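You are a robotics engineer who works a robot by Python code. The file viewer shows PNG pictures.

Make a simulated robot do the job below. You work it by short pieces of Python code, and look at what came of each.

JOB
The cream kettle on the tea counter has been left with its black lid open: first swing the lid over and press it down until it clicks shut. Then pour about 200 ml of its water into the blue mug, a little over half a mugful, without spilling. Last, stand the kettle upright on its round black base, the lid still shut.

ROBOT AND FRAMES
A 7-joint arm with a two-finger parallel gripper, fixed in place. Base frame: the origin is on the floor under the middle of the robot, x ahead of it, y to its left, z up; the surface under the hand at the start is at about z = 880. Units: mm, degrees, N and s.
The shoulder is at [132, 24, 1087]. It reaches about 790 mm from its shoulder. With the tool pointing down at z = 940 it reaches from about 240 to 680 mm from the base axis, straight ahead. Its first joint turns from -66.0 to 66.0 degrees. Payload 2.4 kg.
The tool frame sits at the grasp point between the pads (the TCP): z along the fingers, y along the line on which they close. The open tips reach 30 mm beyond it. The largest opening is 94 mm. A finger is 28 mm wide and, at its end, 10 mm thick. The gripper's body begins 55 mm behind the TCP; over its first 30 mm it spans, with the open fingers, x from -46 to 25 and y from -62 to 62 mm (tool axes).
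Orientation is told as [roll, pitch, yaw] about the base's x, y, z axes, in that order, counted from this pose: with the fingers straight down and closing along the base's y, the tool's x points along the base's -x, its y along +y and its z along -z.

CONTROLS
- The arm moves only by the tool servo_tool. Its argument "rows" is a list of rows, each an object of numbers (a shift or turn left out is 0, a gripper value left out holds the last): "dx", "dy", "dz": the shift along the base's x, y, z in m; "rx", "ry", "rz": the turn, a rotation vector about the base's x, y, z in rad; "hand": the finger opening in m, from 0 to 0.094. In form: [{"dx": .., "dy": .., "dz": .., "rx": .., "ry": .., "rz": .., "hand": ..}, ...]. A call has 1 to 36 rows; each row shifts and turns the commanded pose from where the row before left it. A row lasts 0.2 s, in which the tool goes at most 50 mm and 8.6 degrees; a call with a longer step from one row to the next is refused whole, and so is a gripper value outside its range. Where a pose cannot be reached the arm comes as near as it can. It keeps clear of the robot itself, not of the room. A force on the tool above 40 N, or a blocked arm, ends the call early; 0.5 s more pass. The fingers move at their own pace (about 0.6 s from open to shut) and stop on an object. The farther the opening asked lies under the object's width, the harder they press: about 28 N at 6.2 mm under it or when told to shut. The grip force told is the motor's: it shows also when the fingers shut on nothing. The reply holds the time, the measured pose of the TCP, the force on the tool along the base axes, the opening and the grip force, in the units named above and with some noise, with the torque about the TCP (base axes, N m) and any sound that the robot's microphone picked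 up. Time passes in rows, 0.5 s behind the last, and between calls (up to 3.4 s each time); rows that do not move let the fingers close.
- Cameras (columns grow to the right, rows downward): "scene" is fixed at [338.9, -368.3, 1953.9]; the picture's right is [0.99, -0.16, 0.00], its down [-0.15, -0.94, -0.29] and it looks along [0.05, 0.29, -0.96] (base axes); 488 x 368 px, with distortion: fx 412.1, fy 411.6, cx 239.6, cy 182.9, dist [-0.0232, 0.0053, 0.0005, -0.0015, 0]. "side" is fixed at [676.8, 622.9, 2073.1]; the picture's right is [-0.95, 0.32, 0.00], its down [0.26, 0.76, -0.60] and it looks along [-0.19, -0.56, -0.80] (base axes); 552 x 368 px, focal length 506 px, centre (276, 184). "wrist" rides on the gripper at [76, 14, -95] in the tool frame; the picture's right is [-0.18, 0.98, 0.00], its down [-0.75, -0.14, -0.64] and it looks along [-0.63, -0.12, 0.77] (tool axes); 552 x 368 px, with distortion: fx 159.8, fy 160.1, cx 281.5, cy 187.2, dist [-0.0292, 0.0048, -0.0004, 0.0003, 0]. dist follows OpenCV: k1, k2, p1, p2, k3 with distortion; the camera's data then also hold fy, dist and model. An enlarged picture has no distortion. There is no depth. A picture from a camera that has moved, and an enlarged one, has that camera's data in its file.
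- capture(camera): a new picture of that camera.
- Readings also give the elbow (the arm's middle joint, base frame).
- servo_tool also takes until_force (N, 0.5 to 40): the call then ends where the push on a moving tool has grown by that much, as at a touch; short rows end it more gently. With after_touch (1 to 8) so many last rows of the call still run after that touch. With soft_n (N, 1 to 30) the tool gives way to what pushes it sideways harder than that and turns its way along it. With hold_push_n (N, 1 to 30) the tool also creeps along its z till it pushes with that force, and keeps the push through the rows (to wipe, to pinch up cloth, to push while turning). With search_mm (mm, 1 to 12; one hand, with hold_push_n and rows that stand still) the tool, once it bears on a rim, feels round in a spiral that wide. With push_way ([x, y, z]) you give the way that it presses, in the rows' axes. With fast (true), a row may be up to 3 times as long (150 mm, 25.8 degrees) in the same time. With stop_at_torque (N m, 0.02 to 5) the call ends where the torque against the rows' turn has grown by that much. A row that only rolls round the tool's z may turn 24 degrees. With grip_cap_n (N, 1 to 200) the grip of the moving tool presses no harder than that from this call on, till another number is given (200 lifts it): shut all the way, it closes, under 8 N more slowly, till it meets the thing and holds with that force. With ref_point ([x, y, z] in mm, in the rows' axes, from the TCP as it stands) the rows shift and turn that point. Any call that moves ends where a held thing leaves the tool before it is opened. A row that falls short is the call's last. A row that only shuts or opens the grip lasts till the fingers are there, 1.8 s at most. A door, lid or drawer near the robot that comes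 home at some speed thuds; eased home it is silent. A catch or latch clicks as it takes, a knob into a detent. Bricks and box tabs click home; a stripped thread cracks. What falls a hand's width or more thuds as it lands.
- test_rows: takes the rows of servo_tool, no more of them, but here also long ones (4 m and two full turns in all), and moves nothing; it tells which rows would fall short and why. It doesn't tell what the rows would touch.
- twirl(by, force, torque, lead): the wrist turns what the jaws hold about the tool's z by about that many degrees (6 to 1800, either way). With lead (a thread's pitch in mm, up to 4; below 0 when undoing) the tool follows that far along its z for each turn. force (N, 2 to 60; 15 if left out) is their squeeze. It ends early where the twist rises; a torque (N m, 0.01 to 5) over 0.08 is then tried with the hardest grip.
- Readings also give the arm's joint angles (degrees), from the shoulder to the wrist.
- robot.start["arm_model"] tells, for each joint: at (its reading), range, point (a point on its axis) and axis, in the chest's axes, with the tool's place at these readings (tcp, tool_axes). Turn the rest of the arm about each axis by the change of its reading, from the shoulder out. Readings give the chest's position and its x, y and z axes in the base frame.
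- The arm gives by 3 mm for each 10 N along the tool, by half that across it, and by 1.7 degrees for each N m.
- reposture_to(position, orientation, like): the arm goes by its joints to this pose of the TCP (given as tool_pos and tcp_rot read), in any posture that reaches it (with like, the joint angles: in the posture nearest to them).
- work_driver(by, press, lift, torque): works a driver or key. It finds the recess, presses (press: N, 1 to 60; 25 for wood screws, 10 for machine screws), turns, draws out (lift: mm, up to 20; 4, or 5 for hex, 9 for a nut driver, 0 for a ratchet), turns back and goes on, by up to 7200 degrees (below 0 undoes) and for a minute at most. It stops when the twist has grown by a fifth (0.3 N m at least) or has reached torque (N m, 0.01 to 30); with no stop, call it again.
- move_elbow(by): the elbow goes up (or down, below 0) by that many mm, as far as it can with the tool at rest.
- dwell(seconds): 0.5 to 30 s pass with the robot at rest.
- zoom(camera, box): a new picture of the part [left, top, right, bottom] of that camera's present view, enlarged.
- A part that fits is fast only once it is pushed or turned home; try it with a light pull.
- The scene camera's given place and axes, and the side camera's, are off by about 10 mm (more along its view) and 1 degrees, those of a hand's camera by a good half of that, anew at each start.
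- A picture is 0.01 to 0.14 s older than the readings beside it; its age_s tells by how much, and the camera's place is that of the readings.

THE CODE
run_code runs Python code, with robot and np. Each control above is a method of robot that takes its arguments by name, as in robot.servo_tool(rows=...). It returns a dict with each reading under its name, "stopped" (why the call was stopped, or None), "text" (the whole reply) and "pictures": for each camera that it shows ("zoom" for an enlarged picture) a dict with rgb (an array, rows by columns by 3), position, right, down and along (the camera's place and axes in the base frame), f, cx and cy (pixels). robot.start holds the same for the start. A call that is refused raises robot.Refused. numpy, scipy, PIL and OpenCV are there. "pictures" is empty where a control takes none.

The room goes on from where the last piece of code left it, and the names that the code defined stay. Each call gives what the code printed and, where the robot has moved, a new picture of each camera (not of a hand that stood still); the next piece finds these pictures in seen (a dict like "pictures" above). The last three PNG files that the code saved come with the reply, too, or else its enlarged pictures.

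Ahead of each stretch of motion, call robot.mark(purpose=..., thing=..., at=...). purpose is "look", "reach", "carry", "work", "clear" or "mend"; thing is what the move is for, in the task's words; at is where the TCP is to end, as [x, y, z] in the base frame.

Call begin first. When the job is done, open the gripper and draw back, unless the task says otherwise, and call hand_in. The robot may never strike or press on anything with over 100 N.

Request:
begin()

```text
The code runs in /workdir/runs/start0.
t: 0.0
tool_pos: [428.6, 159.2, 1266.3]
tcp_rot: [0.0, -0.1, 0.1]
wrist_force: [0.3, -0.3, 0.1]
ft_torque: [0.03, -0.03, 0.02]
finger_gap: 94.2
finger_force: 0.1
joint angles: [-10.2, -14.4, 7.2, 75.8, 0.0, 97.0, 24.6]
elbow: [188.3, 51.2, 1407.0]
chest position: [-0.6, -0.8, 1118.9]
chest axes: [[1.0, -0.0002, 0.0], [0.0002, 1.0, 0.0], [0.0, 0.0, 1.0]]
at 0 s; pictures: scene, wrist, side
```

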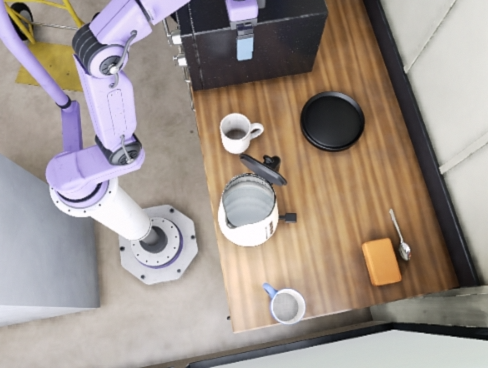

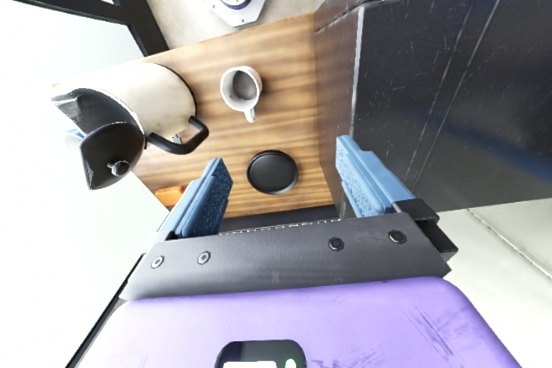

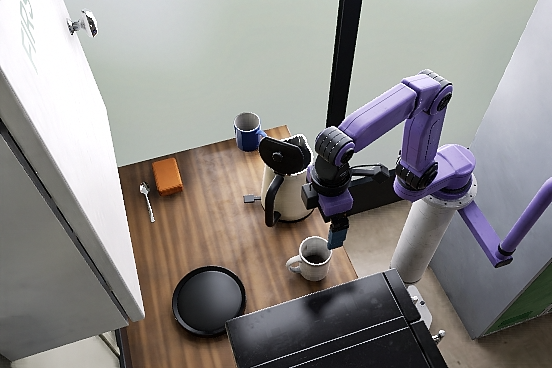

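```python
import json
print({k:(v if k not in('pictures','text') else None) for k,v in robot.start.items()})
for c,p in robot.start['pictures'].items():
    print(c,{k:v for k,v in p.items() if k!='rgb'})
from PIL import Image
def save(p,n):
    Image.fromarray(p['rgb']).save(n)
Z={}
def zm(cam,box,name):
    r=robot.zoom(camera=cam,box=box); p=r['pictures']['zoom']; Z[name]=p; save(p,name+'.png'); print(name,p['rgb'].shape,{k:v for k,v in p.items() if k!='rgb'}); return p
zm('scene',[200,140,320,260],'sc_k')
zm('side',[230,120,340,240],'si_k')
zm('wrist',[40,50,220,200],'wr_k')
```

```text
{'stopped': None, 'text': None, 't': 0.0, 'tool_pos': [428.6, 159.2, 1266.3], 'tcp_rot': [0.0, -0.1, 0.1], 'wrist_force': [0.3, -0.3, 0.1], 'ft_torque': [0.03, -0.03, 0.02], 'finger_gap': 94.2, 'finger_force': 0.1, 'joint angles': [-10.2, -14.4, 7.2, 75.8, 0.0, 97.0, 24.6], 'elbow': [188.3, 51.2, 1407.0], 'chest position': [-0.6, -0.8, 1118.9], 'chest axes': [[1.0, -0.0002, 0.0], [0.0002, 1.0, 0.0], [0.0, 0.0, 1.0]], 'pictures': None, 'arm_model': {'at': [-10.19, -14.39, 7.2, 75.79, 0.0, 97.0, 24.59], 'range': [[-64.0, 64.0], [-129.0, 129.0], [-84.0, 118.0], [2.0, 147.0], [-164.0, 164.0], [-115.0, 115.0], [-172.0, 172.0]], 'point': [[0.0, 0.0, -113.0], [131.9, 23.7, -33.0], [131.9, 23.7, 0.0], [189.0, 49.8, 285.6], [263.7, 84.0, 322.4], [428.7, 159.4, 344.7], [428.7, 159.4, 281.7]], 'axis': [[0.0, 0.0, -1.0], [0.0, 0.0, -1.0], [-0.4159, 0.9094, 0.0], [-0.4159, 0.9094, 0.0], [0.9026, 0.4128, 0.122], [-0.4159, 0.9094, -0.0001], [0.0001, 0.0, -1.0]], 'slides': [False, False, False, False, False, False, False], 'tcp': [428.7, 159.4, 146.7], 'tool_axes': [[-1.0, 0.0002, -0.0001], [0.0002, 1.0, 0.0], [0.0001, 0.0, -1.0]]}}
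scene {'position': array([ 338.9, -368.3, 1953.9]), 'right': array([ 0.987 , -0.1607,  0.    ]), 'down': array([-0.1536, -0.9437, -0.293 ]), 'along': array([ 0.0471,  0.2892, -0.9561]), 'f': 412.1, 'cx': 239.6, 'cy': 182.9, 'fy': 411.6, 'dist': array([-0.0232,  0.0053,  0.0005, -0.0015,  0.    ]), 'model': 'radial', 'age_s': 0.09}
wrist {'position': array([ 352.7,  174.3, 1360.3]), 'right': array([1.846e-01, 9.828e-01, 6.000e-04]), 'down': array([ 0.7531, -0.1418,  0.6425]), 'along': array([ 0.6315, -0.1181, -0.7663]), 'f': 159.8, 'cx': 281.5, 'cy': 187.2, 'fy': 160.1, 'dist': array([-0.0292,  0.0048, -0.0004,  0.0003,  0.    ]), 'model': 'radial', 'age_s': 0.032}
side {'position': array([ 676.8,  622.9, 2073.1]), 'right': array([-0.9468,  0.3218,  0.    ]), 'down': array([ 0.2584,  0.7602, -0.5961]), 'along': array([-0.1918, -0.5644, -0.8029]), 'f': 505.5, 'cx': 276.0, 'cy': 184.0, 'age_s': 0.081}
sc_k (372, 488, 3) {'position': array([ 338.9, -368.3, 1953.9]), 'right': array([ 0.987 , -0.1607,  0.    ]), 'down': array([-0.1536, -0.9437, -0.293 ]), 'along': array([ 0.0471,  0.2892, -0.9561]), 'f': 1275.8, 'cx': 180.3, 'cy': 133.1, 'age_s': 0.09}
si_k (368, 552, 3) {'position': array([ 676.8,  622.9, 2073.1]), 'right': array([-0.9468,  0.3218,  0.    ]), 'down': array([ 0.2584,  0.7602, -0.5961]), 'along': array([-0.1918, -0.5644, -0.8029]), 'f': 1550.3, 'cx': 248.4, 'cy': 196.3, 'age_s': 0.081}
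wr_k (372, 552, 3) {'position': array([ 352.7,  174.3, 1360.3]), 'right': array([1.846e-01, 9.828e-01, 6.000e-04]), 'down': array([ 0.7531, -0.1418,  0.6425]), 'along': array([ 0.6315, -0.1181, -0.7663]), 'f': 379.9, 'cx': 649.8, 'cy': 340.0, 'age_s': 0.032}
at 0 s; pictures: sc_k.png, si_k.png, wr_k.png
```

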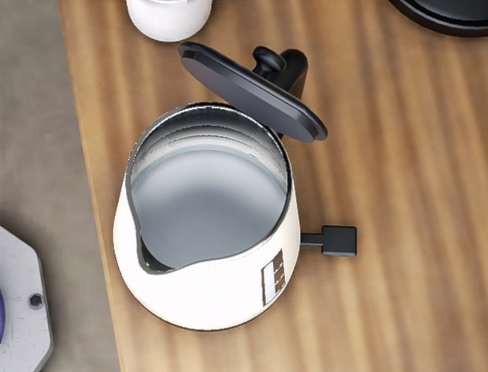

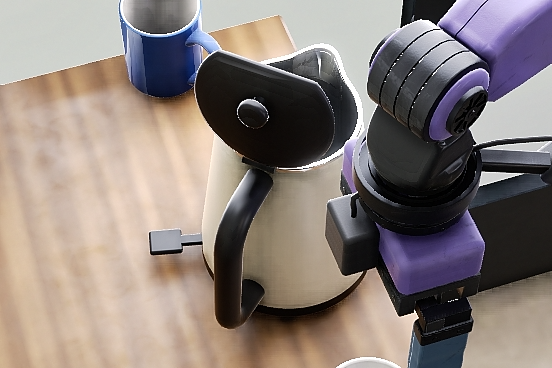

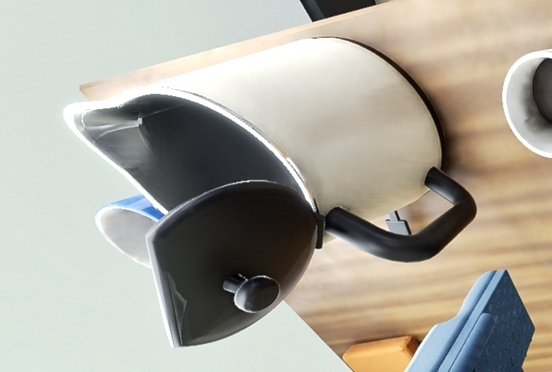

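```python
import cv2
def big(p,name,s=2,pts=None):
    im=cv2.resize(p['rgb'],None,fx=s,fy=s,interpolation=cv2.INTER_CUBIC)
    Image.fromarray(im).save(name+'.png')
def zm(cam,box,name,s=2):
    r=robot.zoom(camera=cam,box=box); p=r['pictures']['zoom']; Z[name]=p; big(p,name,s); print(name,p['rgb'].shape,p['f'],p['cx'],p['cy']); return p
zm('scene',[205,145,305,255],'sc_k')
zm('side',[235,125,325,235],'si_k')
zm('wrist',[40,50,220,200],'wr_k')
```

```text
sc_k (372, 488, 3) 1391.9 191.7 128.2
si_k (368, 552, 3) 1691.2 262.6 197.4
wr_k (372, 552, 3) 379.9 649.8 340.0
at 0 s; pictures: sc_k.png, si_k.png, wr_k.png
```

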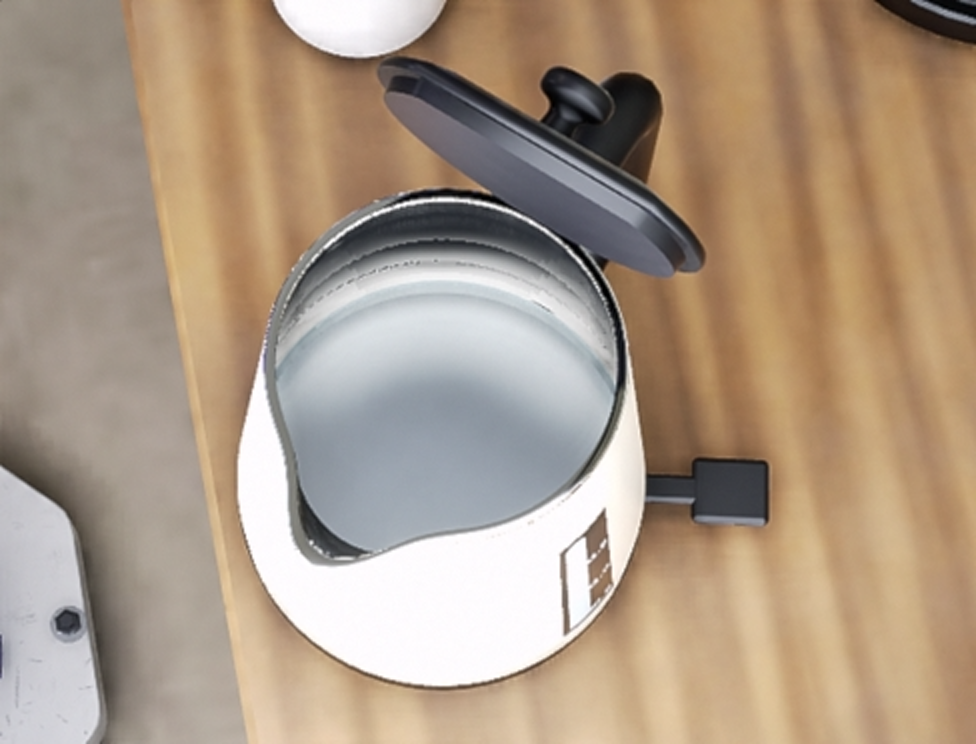

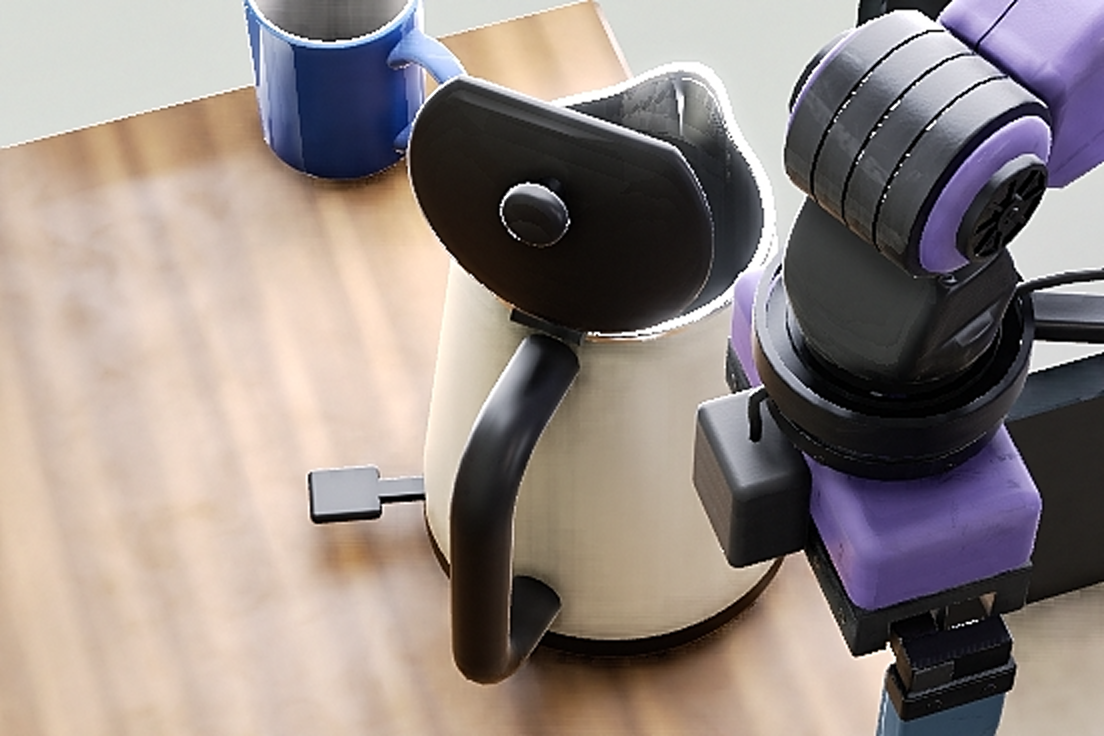

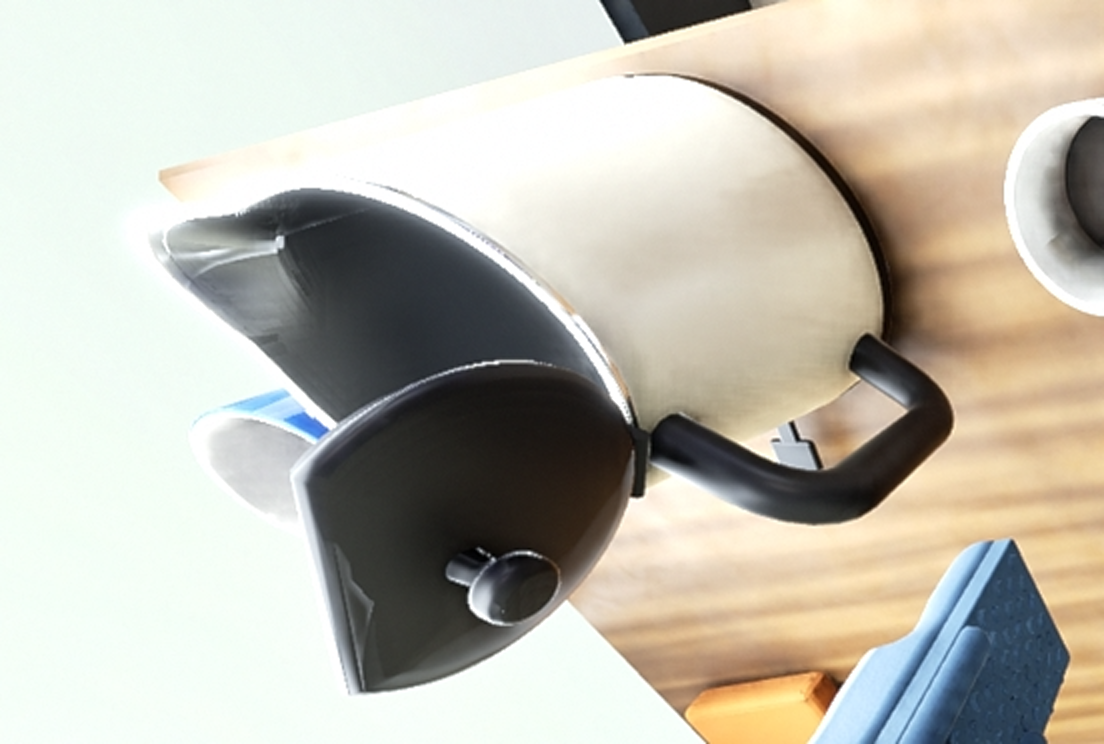

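```python
zm('scene',[220,265,320,340],'sc_m')
zm('side',[215,100,305,160],'si_m')
zm('scene',[285,80,385,160],'sc_b')
```

```text
sc_m (372, 488, 3) 2001.6 95.0 -397.2
si_m (368, 552, 3) 3100.6 374.1 515.2
sc_b (372, 488, 3) 1901.1 -198.3 478.0
at 0 s; pictures: sc_m.png, si_m.png, sc_b.png
```

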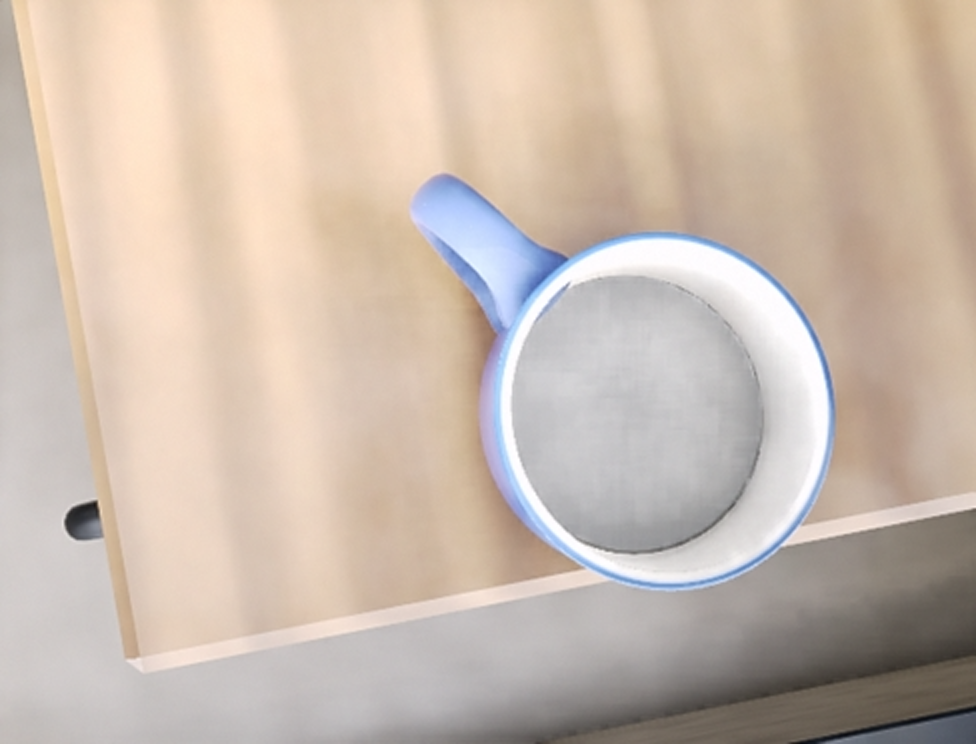

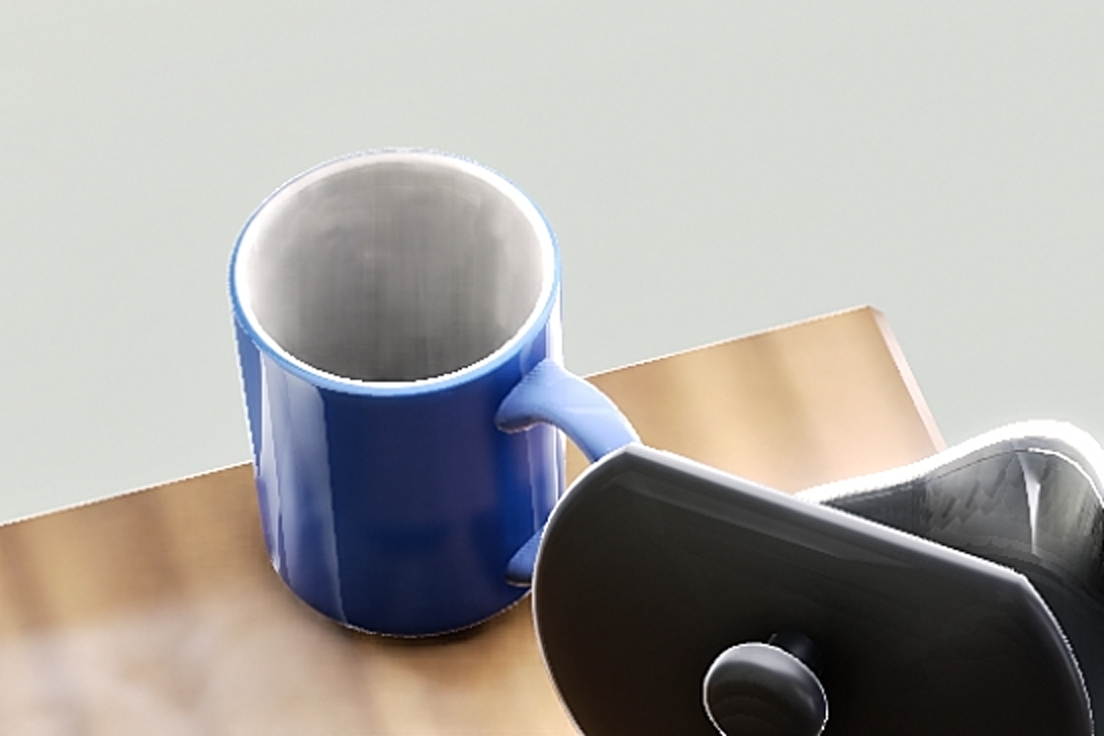

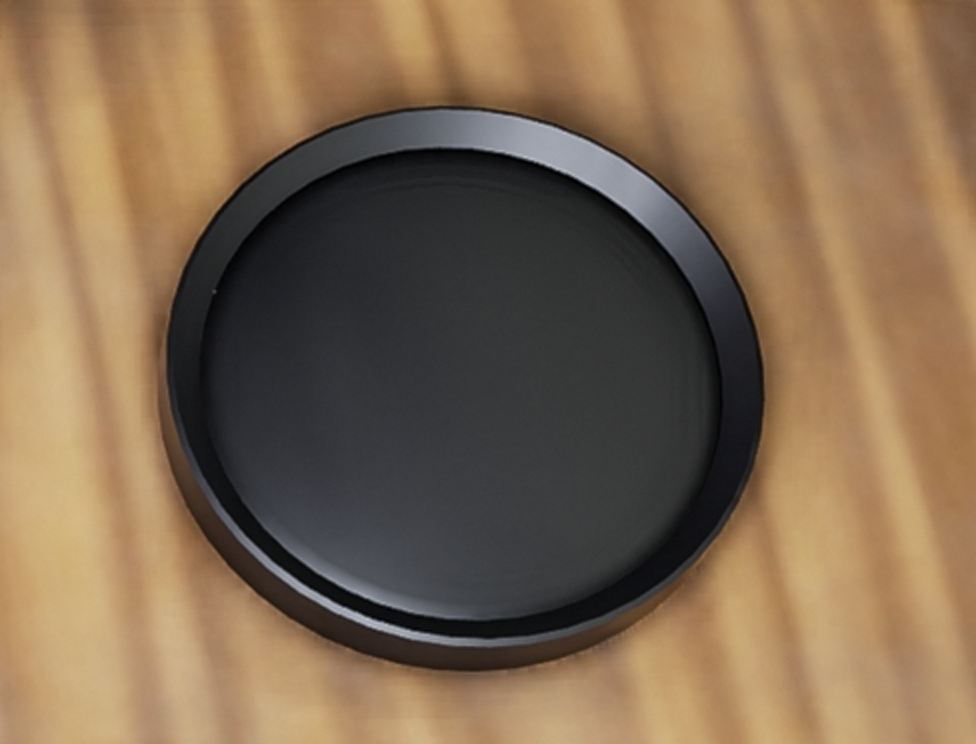

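```python
zm('side',[155,255,275,345],'si_b')
zm('wrist',[190,50,360,210],'wr_b')
zm('scene',[180,0,340,160],'sc_g')
```

```text
si_b (368, 552, 3) 2067.1 525.4 -290.3
wr_b (372, 552, 3) 363.7 291.5 319.9
sc_g (372, 488, 3) 950.1 196.1 425.1
at 0 s; pictures: si_b.png, wr_b.png, sc_g.png
```

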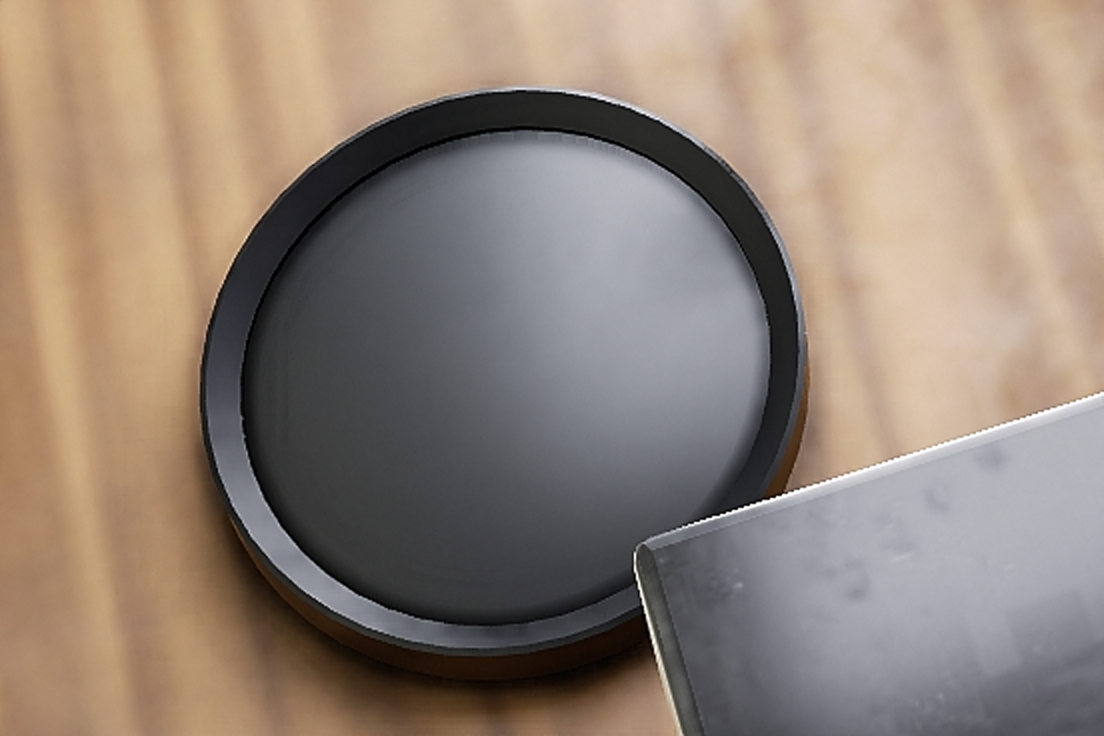

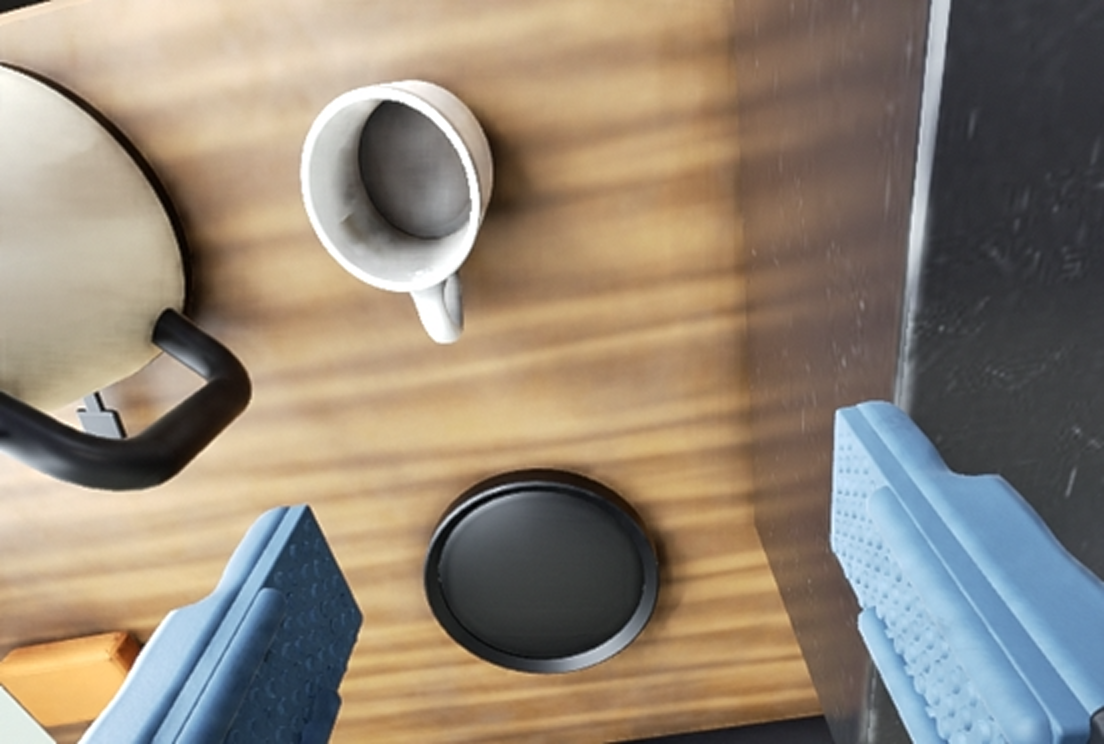

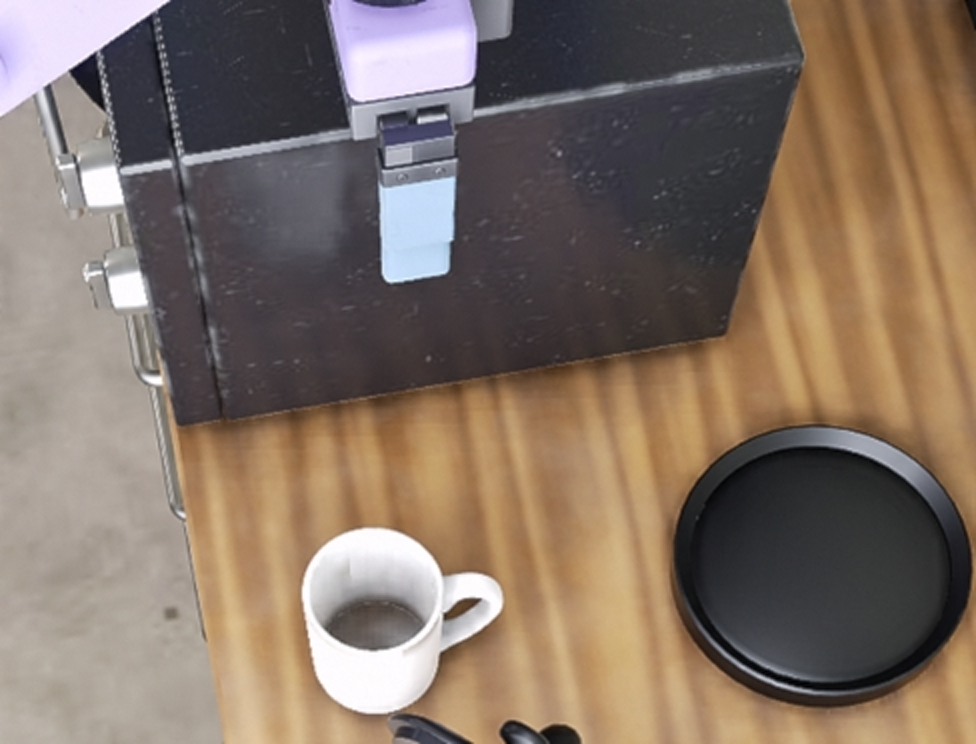

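```python
zm('side',[0,0,552,368],'si_all')
zm('scene',[0,0,488,368],'sc_all')
zm('side',[265,190,385,300],'si_g')
```

```text
si_all (368, 552, 3) 505.5 276.0 184.0
sc_all (372, 488, 3) 407.3 238.7 185.2
si_g (368, 552, 3) 1691.2 112.1 -20.1
at 0 s; pictures: si_all.png, sc_all.png, si_g.png
```

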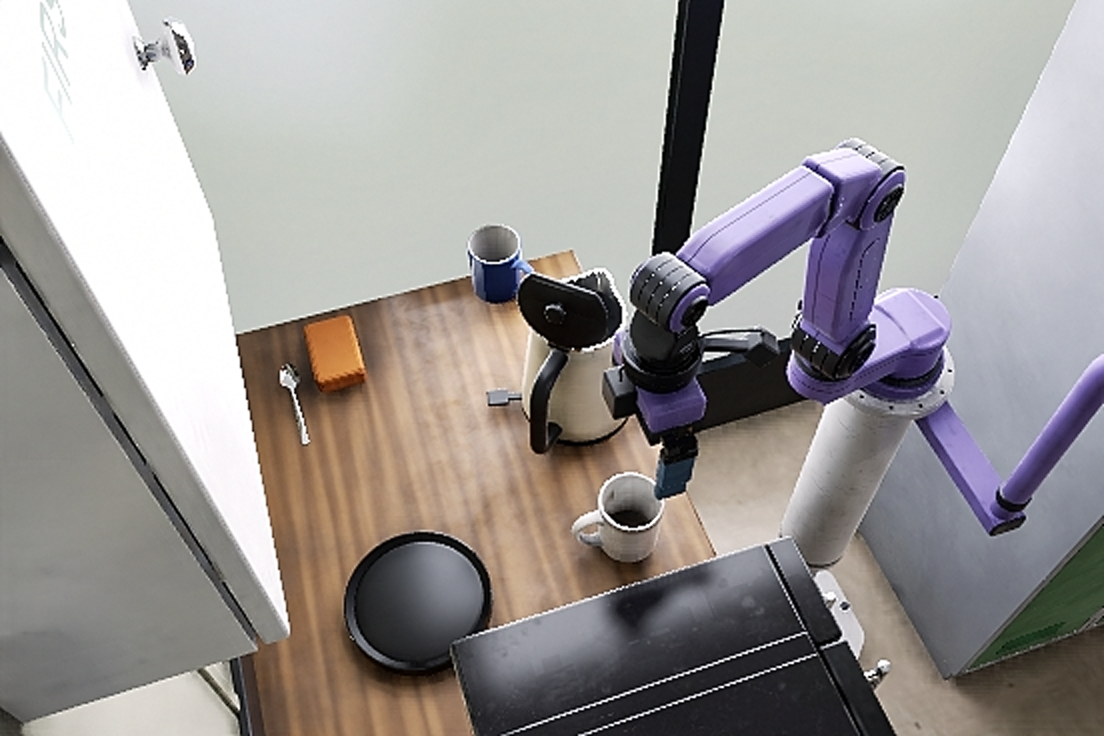

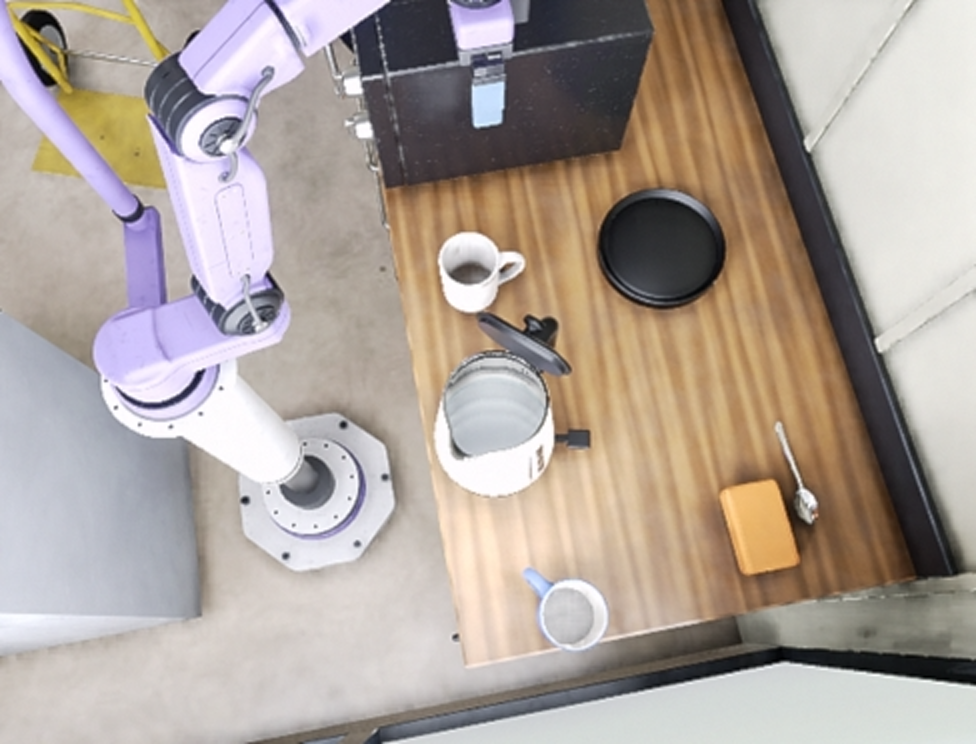

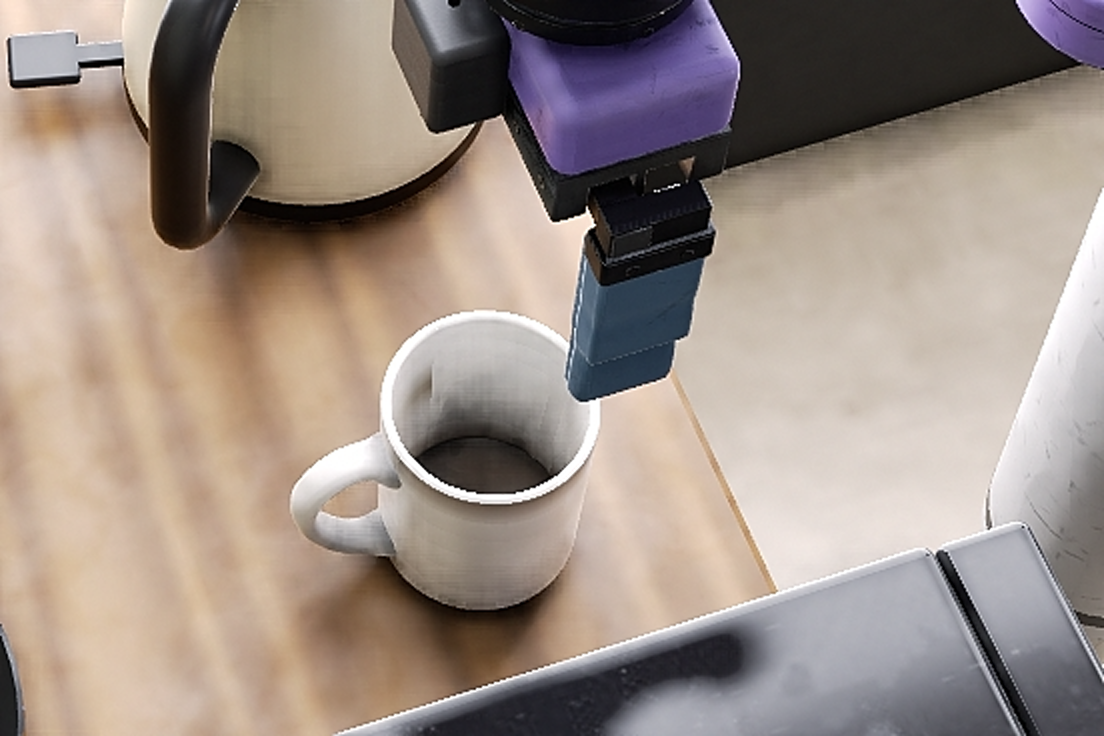

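```python
from scipy.spatial.transform import Rotation as Rot
from scipy.optimize import least_squares
def camof(n): return {'sc':'scene','si':'side','wr':'wrist'}[n[:2]]
CORR={'scene':np.zeros(6),'side':np.zeros(6),'wrist':np.zeros(6)}
def campose(n,corr=None):
    p=Z[n]; c=(corr or CORR)[camof(n)]
    R=np.array([p['right'],p['down'],p['along']]).T
    U,_,Vt=np.linalg.svd(R); R=U@Vt
    return p['position']+R@c[:3], R@Rot.from_rotvec(np.radians(c[3:])).as_matrix()
def proj(n,P,corr=None,s=2):
    o,R=campose(n,corr); p=Z[n]; q=(np.atleast_2d(P)-o)@R
    return np.c_[q[:,0]/q[:,2]*p['f']+p['cx'], q[:,1]/q[:,2]*p['f']+p['cy']]*s
def ray(n,uv,corr=None,s=2):
    o,R=campose(n,corr); p=Z[n]
    d=R@np.array([(uv[0]/s-p['cx'])/p['f'],(uv[1]/s-p['cy'])/p['f'],1]); return o,d/np.linalg.norm(d)
def onz(n,uv,z,corr=None):
    o,d=ray(n,uv,corr); return o+d*(z-o[2])/d[2]
def tri(obs,corr=None):
    A=np.zeros((3,3));b=np.zeros(3);rs=[]
    for n,uv in obs:
        o,d=ray(n,uv,corr); M=np.eye(3)-np.outer(d,d); A+=M;b+=M@o; rs.append((M,o))
    P=np.linalg.solve(A,b); return P,np.concatenate([M@(P-o) for M,o in rs])
PTS={
'corner':[('sc_m',(138,660)),('si_m',(870,308)),('wr_k',(160,174))],
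'knob':[('sc_k',(581,95)),('si_k',(534,214)),('wr_k',(515,588))],
'lidA':[('si_k',(462,77)),('wr_k',(352,692))],
'lidB':[('si_k',(676,148)),('wr_k',(296,470))],
'spout':[('sc_k',(310,558)),('si_k',(702,67)),('wr_k',(138,226))],
'sw1':[('sc_k',(768,461)),('si_k',(311,516))],
'sw2':[('sc_k',(768,519)),('si_k',(308,471))],
'sw3':[('sc_k',(694,459)),('si_k',(381,511)),('wr_k',(810,441))],
'mwb':[('sc_g',(803,62)),('si_b',(637,545))],
'mwf':[('sc_g',(122,170)),('si_g',(1026,524))],
'mwbb':[('sc_g',(727,335)),('wr_b',(756,520))],
}
for k,o in PTS.items():
    P,r=tri(o); print(k,P.round(1),np.abs(r).max().round(1))
CIR={
'base':[('sc_b',[(450,106),(763,385),(168,350),(480,645),(240,190),(660,182),(690,562),(250,545)]),
        ('si_b',[(530,88),(201,390),(806,340),(470,655),(300,178),(720,157),(280,575)]),
        ('wr_b',[(425,572),(658,578),(548,673),(538,482)])],
'blue':[('sc_m',[(660,232),(834,415),(672,590),(496,405),(545,283),(785,290),(785,540),(548,537)]),
        ('si_m',[(400,147),(229,275),(561,268),(390,396)])],
'white':[('sc_g',[(374,528),(303,593),(444,592),(373,657)]),
        ('si_g',[(487,310),(381,402),(600,412),(495,504)]),
        ('wr_b',[(301,178),(375,86),(481,200),(402,292)])],
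}
def fitc(obs,z,corr=None):
    out=[]
    for n,uvs in obs:
        Q=np.array([onz(n,uv,z,corr)[:2] for uv in uvs])
        A=np.c_[2*Q,np.ones(len(Q))]; s=np.linalg.lstsq(A,(Q**2).sum(1),rcond=None)[0]
        out.append((n,s[:2].round(1),np.sqrt(s[2]+s[:2]@s[:2]).round(1)))
    return out
print(fitc(CIR['base'],900)); print(fitc(CIR['blue'],980)); print(fitc(CIR['white'],980))
tcp=np.array([428.6,159.2,1266.3])
print(proj('sc_g',[tcp+[-14,-57,-30],tcp+[14,-57,-30],tcp+[-14,-47,-30]]),proj('si_g',[tcp+[14,57,-30],tcp+[-14,57,-30],tcp+[14,47,-30]]))
print(proj('sc_all',[[0,0,0],[0,0,20]]))
```

```text
corner [ 301.  -416.3  893.2] 16.4
knob [ 437.1  -88.1 1164.4] 7.7
lidA [ 444.6 -132.4 1190.5] 1.8
lidB [ 384.2  -80.4 1188. ] 1.6
spout [ 332.  -198.2 1085.2] 10.8
sw1 [ 513.  -157.6  923.9] 7.2
sw2 [ 508.  -179.4  924.6] 7.5
sw3 [ 483.3 -151.9  917. ] 10.4
mwb [ 650.7  251.6 1152.7] 0.6
mwf [ 298.2  250.8 1146. ] 4.3
mwbb [651.8 251.5 895.3] 3.4
[('sc_b', array([679.8,  92.8]), np.float64(89.9)), ('si_b', array([666.6,  80.2]), np.float64(91.1)), ('wr_b', array([673.7,  81.8]), np.float64(90.4))]
[('sc_m', array([ 448.9, -381. ]), np.float64(39.6)), ('si_m', array([ 422.7, -389.7]), np.float64(40.6))]
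[('sc_g', array([400.8,  77.2]), np.float64(39.4)), ('si_g', array([388.7,  78.5]), np.float64(40.2)), ('wr_b', array([393.7,  79.1]), np.float64(40.0))]
[[390.14531637 285.54156262]
 [453.64407073 276.55902843]
 [386.46781602 265.87172657]] [[549.02185227 421.33849412]
 [641.40821308 393.02097034]
 [535.66242524 391.59231991]]
[[313.66402341 485.60377877]
 [312.04986817 484.2783866 ]]
at 0 s; pictures: none, as the robot has not moved
```

```python
KNOWN=[('sc_g',(385,282),tcp+[-14,-56,-30],2),('sc_g',(449,275),tcp+[14,-56,-30],2),
       ('si_g',(580,401),tcp+[14,56,-30],2),('si_g',(671,374),tcp+[-14,56,-30],2),
       ('wr_b',(305,505),tcp+[-14,-47,-30],2),('wr_b',(363,617),tcp+[14,-47,-30],2),
       ('wr_b',(835,408),tcp+[-14,47,-30],2),('wr_b',(832,545),tcp+[14,47,-30],2),
       ('sc_all',(316,491),np.array([0,0,15.]),6)]
def dist_pt(n,uv,P,corr):
    o,d=ray(n,uv,corr); v=P-o; return v-d*(v@d)
cn=list(CIR)
def unpack(x):
    return {'scene':x[0:6],'side':x[6:12],'wrist':x[12:18]},{k:x[18+4*i:22+4*i] for i,k in enumerate(cn)}
def res(x):
    corr,cs=unpack(x); r=[]
    for c,s in (('scene',1),('side',1),('wrist',.6)):
        r+=list(corr[c]/(s*np.array([7,7,12,.7,.7,.7])))
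    PP={}
    for k,o in PTS.items():
        P,rr=tri(o,corr); PP[k]=P; r+=list(rr/1.5)
    r.append((PP['corner'][2]-880)/4); r.append((PP['mwbb'][2]-884)/8)
    for k in cn:
        cx,cy,z,rad=cs[k]
        for n,uvs in CIR[k]:
            for uv in uvs:
                q=onz(n,uv,z,corr); r.append((np.hypot(q[0]-cx,q[1]-cy)-rad)/0.8)
    for n,uv,P,s in KNOWN: r+=list(dist_pt(n,uv,P,corr)/s)
    return np.array(r)
x0=np.r_[np.zeros(18),673,85,900,90,435,-385,980,40,394,78,980,40]
sol=least_squares(res,x0,loss='soft_l1'); corr,cs=unpack(sol.x); CORR.update(corr)
print({k:v.round(2) for k,v in corr.items()}); print({k:v.round(1) for k,v in cs.items()}, sol.cost)
cov=np.linalg.inv(sol.jac.T@sol.jac); print(np.sqrt(np.diag(cov))[18:].round(1))
for k,o in PTS.items():
    P,r=tri(o); print(k,P.round(1),np.abs(r).max().round(1))
for n,uv,P,s in KNOWN: print(n,dist_pt(n,uv,P,corr).round(1))
for k in cn: print(fitc(CIR[k],cs[k][2]))
```

```text
{'scene': array([-2.56,  0.73,  3.37,  0.1 , -0.11,  1.41]), 'side': array([ 0.69, -0.47, 15.64, -0.47, -0.49, -0.05]), 'wrist': array([-0.37,  1.29,  7.07, -0.12,  0.46,  0.06])}
{'base': array([676.3,  85.8, 902.5,  89.3]), 'blue': array([ 437.7, -379.6,  975.5,   39.7]), 'white': array([400.6,  80.5, 975.2,  39.7])} 9.97993208181365
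[2.3 2.5 2.7 0.7 3.2 4.  2.9 0.4 1.3 1.4 2.1 0.4]
corner [ 304.4 -415.6  879.5] 0.3
knob [ 442.2  -86.6 1156.5] 0.5
lidA [ 453.5 -131.5 1182.5] 0.3
lidB [ 393.1  -80.7 1179.2] 0.1
spout [ 336.7 -196.  1076.4] 0.7
sw1 [ 516.3 -157.6  906. ] 0.2
sw2 [ 511.2 -179.7  906.1] 0.2
sw3 [ 488.5 -151.3  905.2] 0.2
mwb [ 657.1  250.4 1144.8] 0.7
mwf [ 306.9  252.3 1145.2] 0.4
mwbb [658.5 253.2 886.9] 1.2
sc_g [ 0.1 -0.4 -0.3]
sc_g [0.  0.9 0.6]
si_g [ 0.2 -0.2  0. ]
si_g [-0.7 -0.3  0.3]
wr_b [-0.5  0.8 -0.7]
wr_b [ 0.2  0.4 -0.1]
wr_b [ 0.1 -0.7 -0.1]
wr_b [ 0.2 -1.2 -0.2]
sc_all [ 4.2  2.1 -0.3]
[('sc_b', array([676.3,  85.7]), np.float64(89.3)), ('si_b', array([676.1,  85.9]), np.float64(89.6)), ('wr_b', array([676.4,  86. ]), np.float64(89.1))]
[('sc_m', array([ 437.8, -379.6]), np.float64(39.6)), ('si_m', array([ 437.6, -379.6]), np.float64(39.9))]
[('sc_g', array([400.3,  80.5]), np.float64(39.5)), ('si_g', array([400.7,  80.5]), np.float64(39.6)), ('wr_b', array([400.7,  80.4]), np.float64(40.0))]
at 0 s; pictures: none, as the robot has not moved
```

```python
rim=[('sc_k',[(265,355),(440,187),(627,360),(582,488),(325,236),(282,290),(520,521),(610,285)]),
     ('si_k',[(777,215),(700,323),(620,341),(752,282),(765,175)]),
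     ('wr_k',[(452,215),(565,298),(622,383),(350,176),(510,250)])]
bot=[('sc_k',[(450,689),(245,545),(300,632),(580,641),(370,675),(520,677),(625,580)]),
     ('si_k',[(620,657),(720,631),(780,572),(432,545),(560,651)]),
     ('wr_k',[(893,310),(853,185),(750,98),(680,75),(884,250)])]
def fit3(obs,x0):
    f=lambda x:np.array([np.hypot(*(onz(n,uv,x[2])[:2]-x[:2]))-x[3] for n,uvs in obs for uv in uvs])
    s=least_squares(f,x0); return s.x.round(1),s.fun.round(1)
print(fit3(rim,[390,-135,1075,55])); print(fit3(bot,[390,-135,880,75]))
zm('side',[255,165,300,235],'si_h')
zm('wrist',[135,100,220,165],'wr_h')
zm('scene',[235,145,295,200],'sc_h')
```

```text
(array([ 392. , -139.4, 1074.6,   59.1]), array([ 0.1,  0.3, -0.6,  1.4, -0.8, -0.1, -1.1,  0.2,  0.8,  0.1,  0.3,
       -0.2,  0.2, -0.5,  0.7, -0.8, -0.4,  0.4]))
(array([ 392.2, -140.5,  885. ,   78.7]), array([-0.5,  1. , -0.2,  1. , -0.8,  0.6,  0.5, -0.1,  1.1,  1. , -1. ,
       -0.2, -0.7,  1. , -1.3, -1.1, -0.3]))
si_h (368, 552, 3) 2657.7 268.1 99.9
wr_h (372, 552, 3) 884.4 864.3 495.2
sc_h (372, 488, 3) 2783.8 72.1 256.5
at 0 s; pictures: si_h.png, wr_h.png, sc_h.png
```

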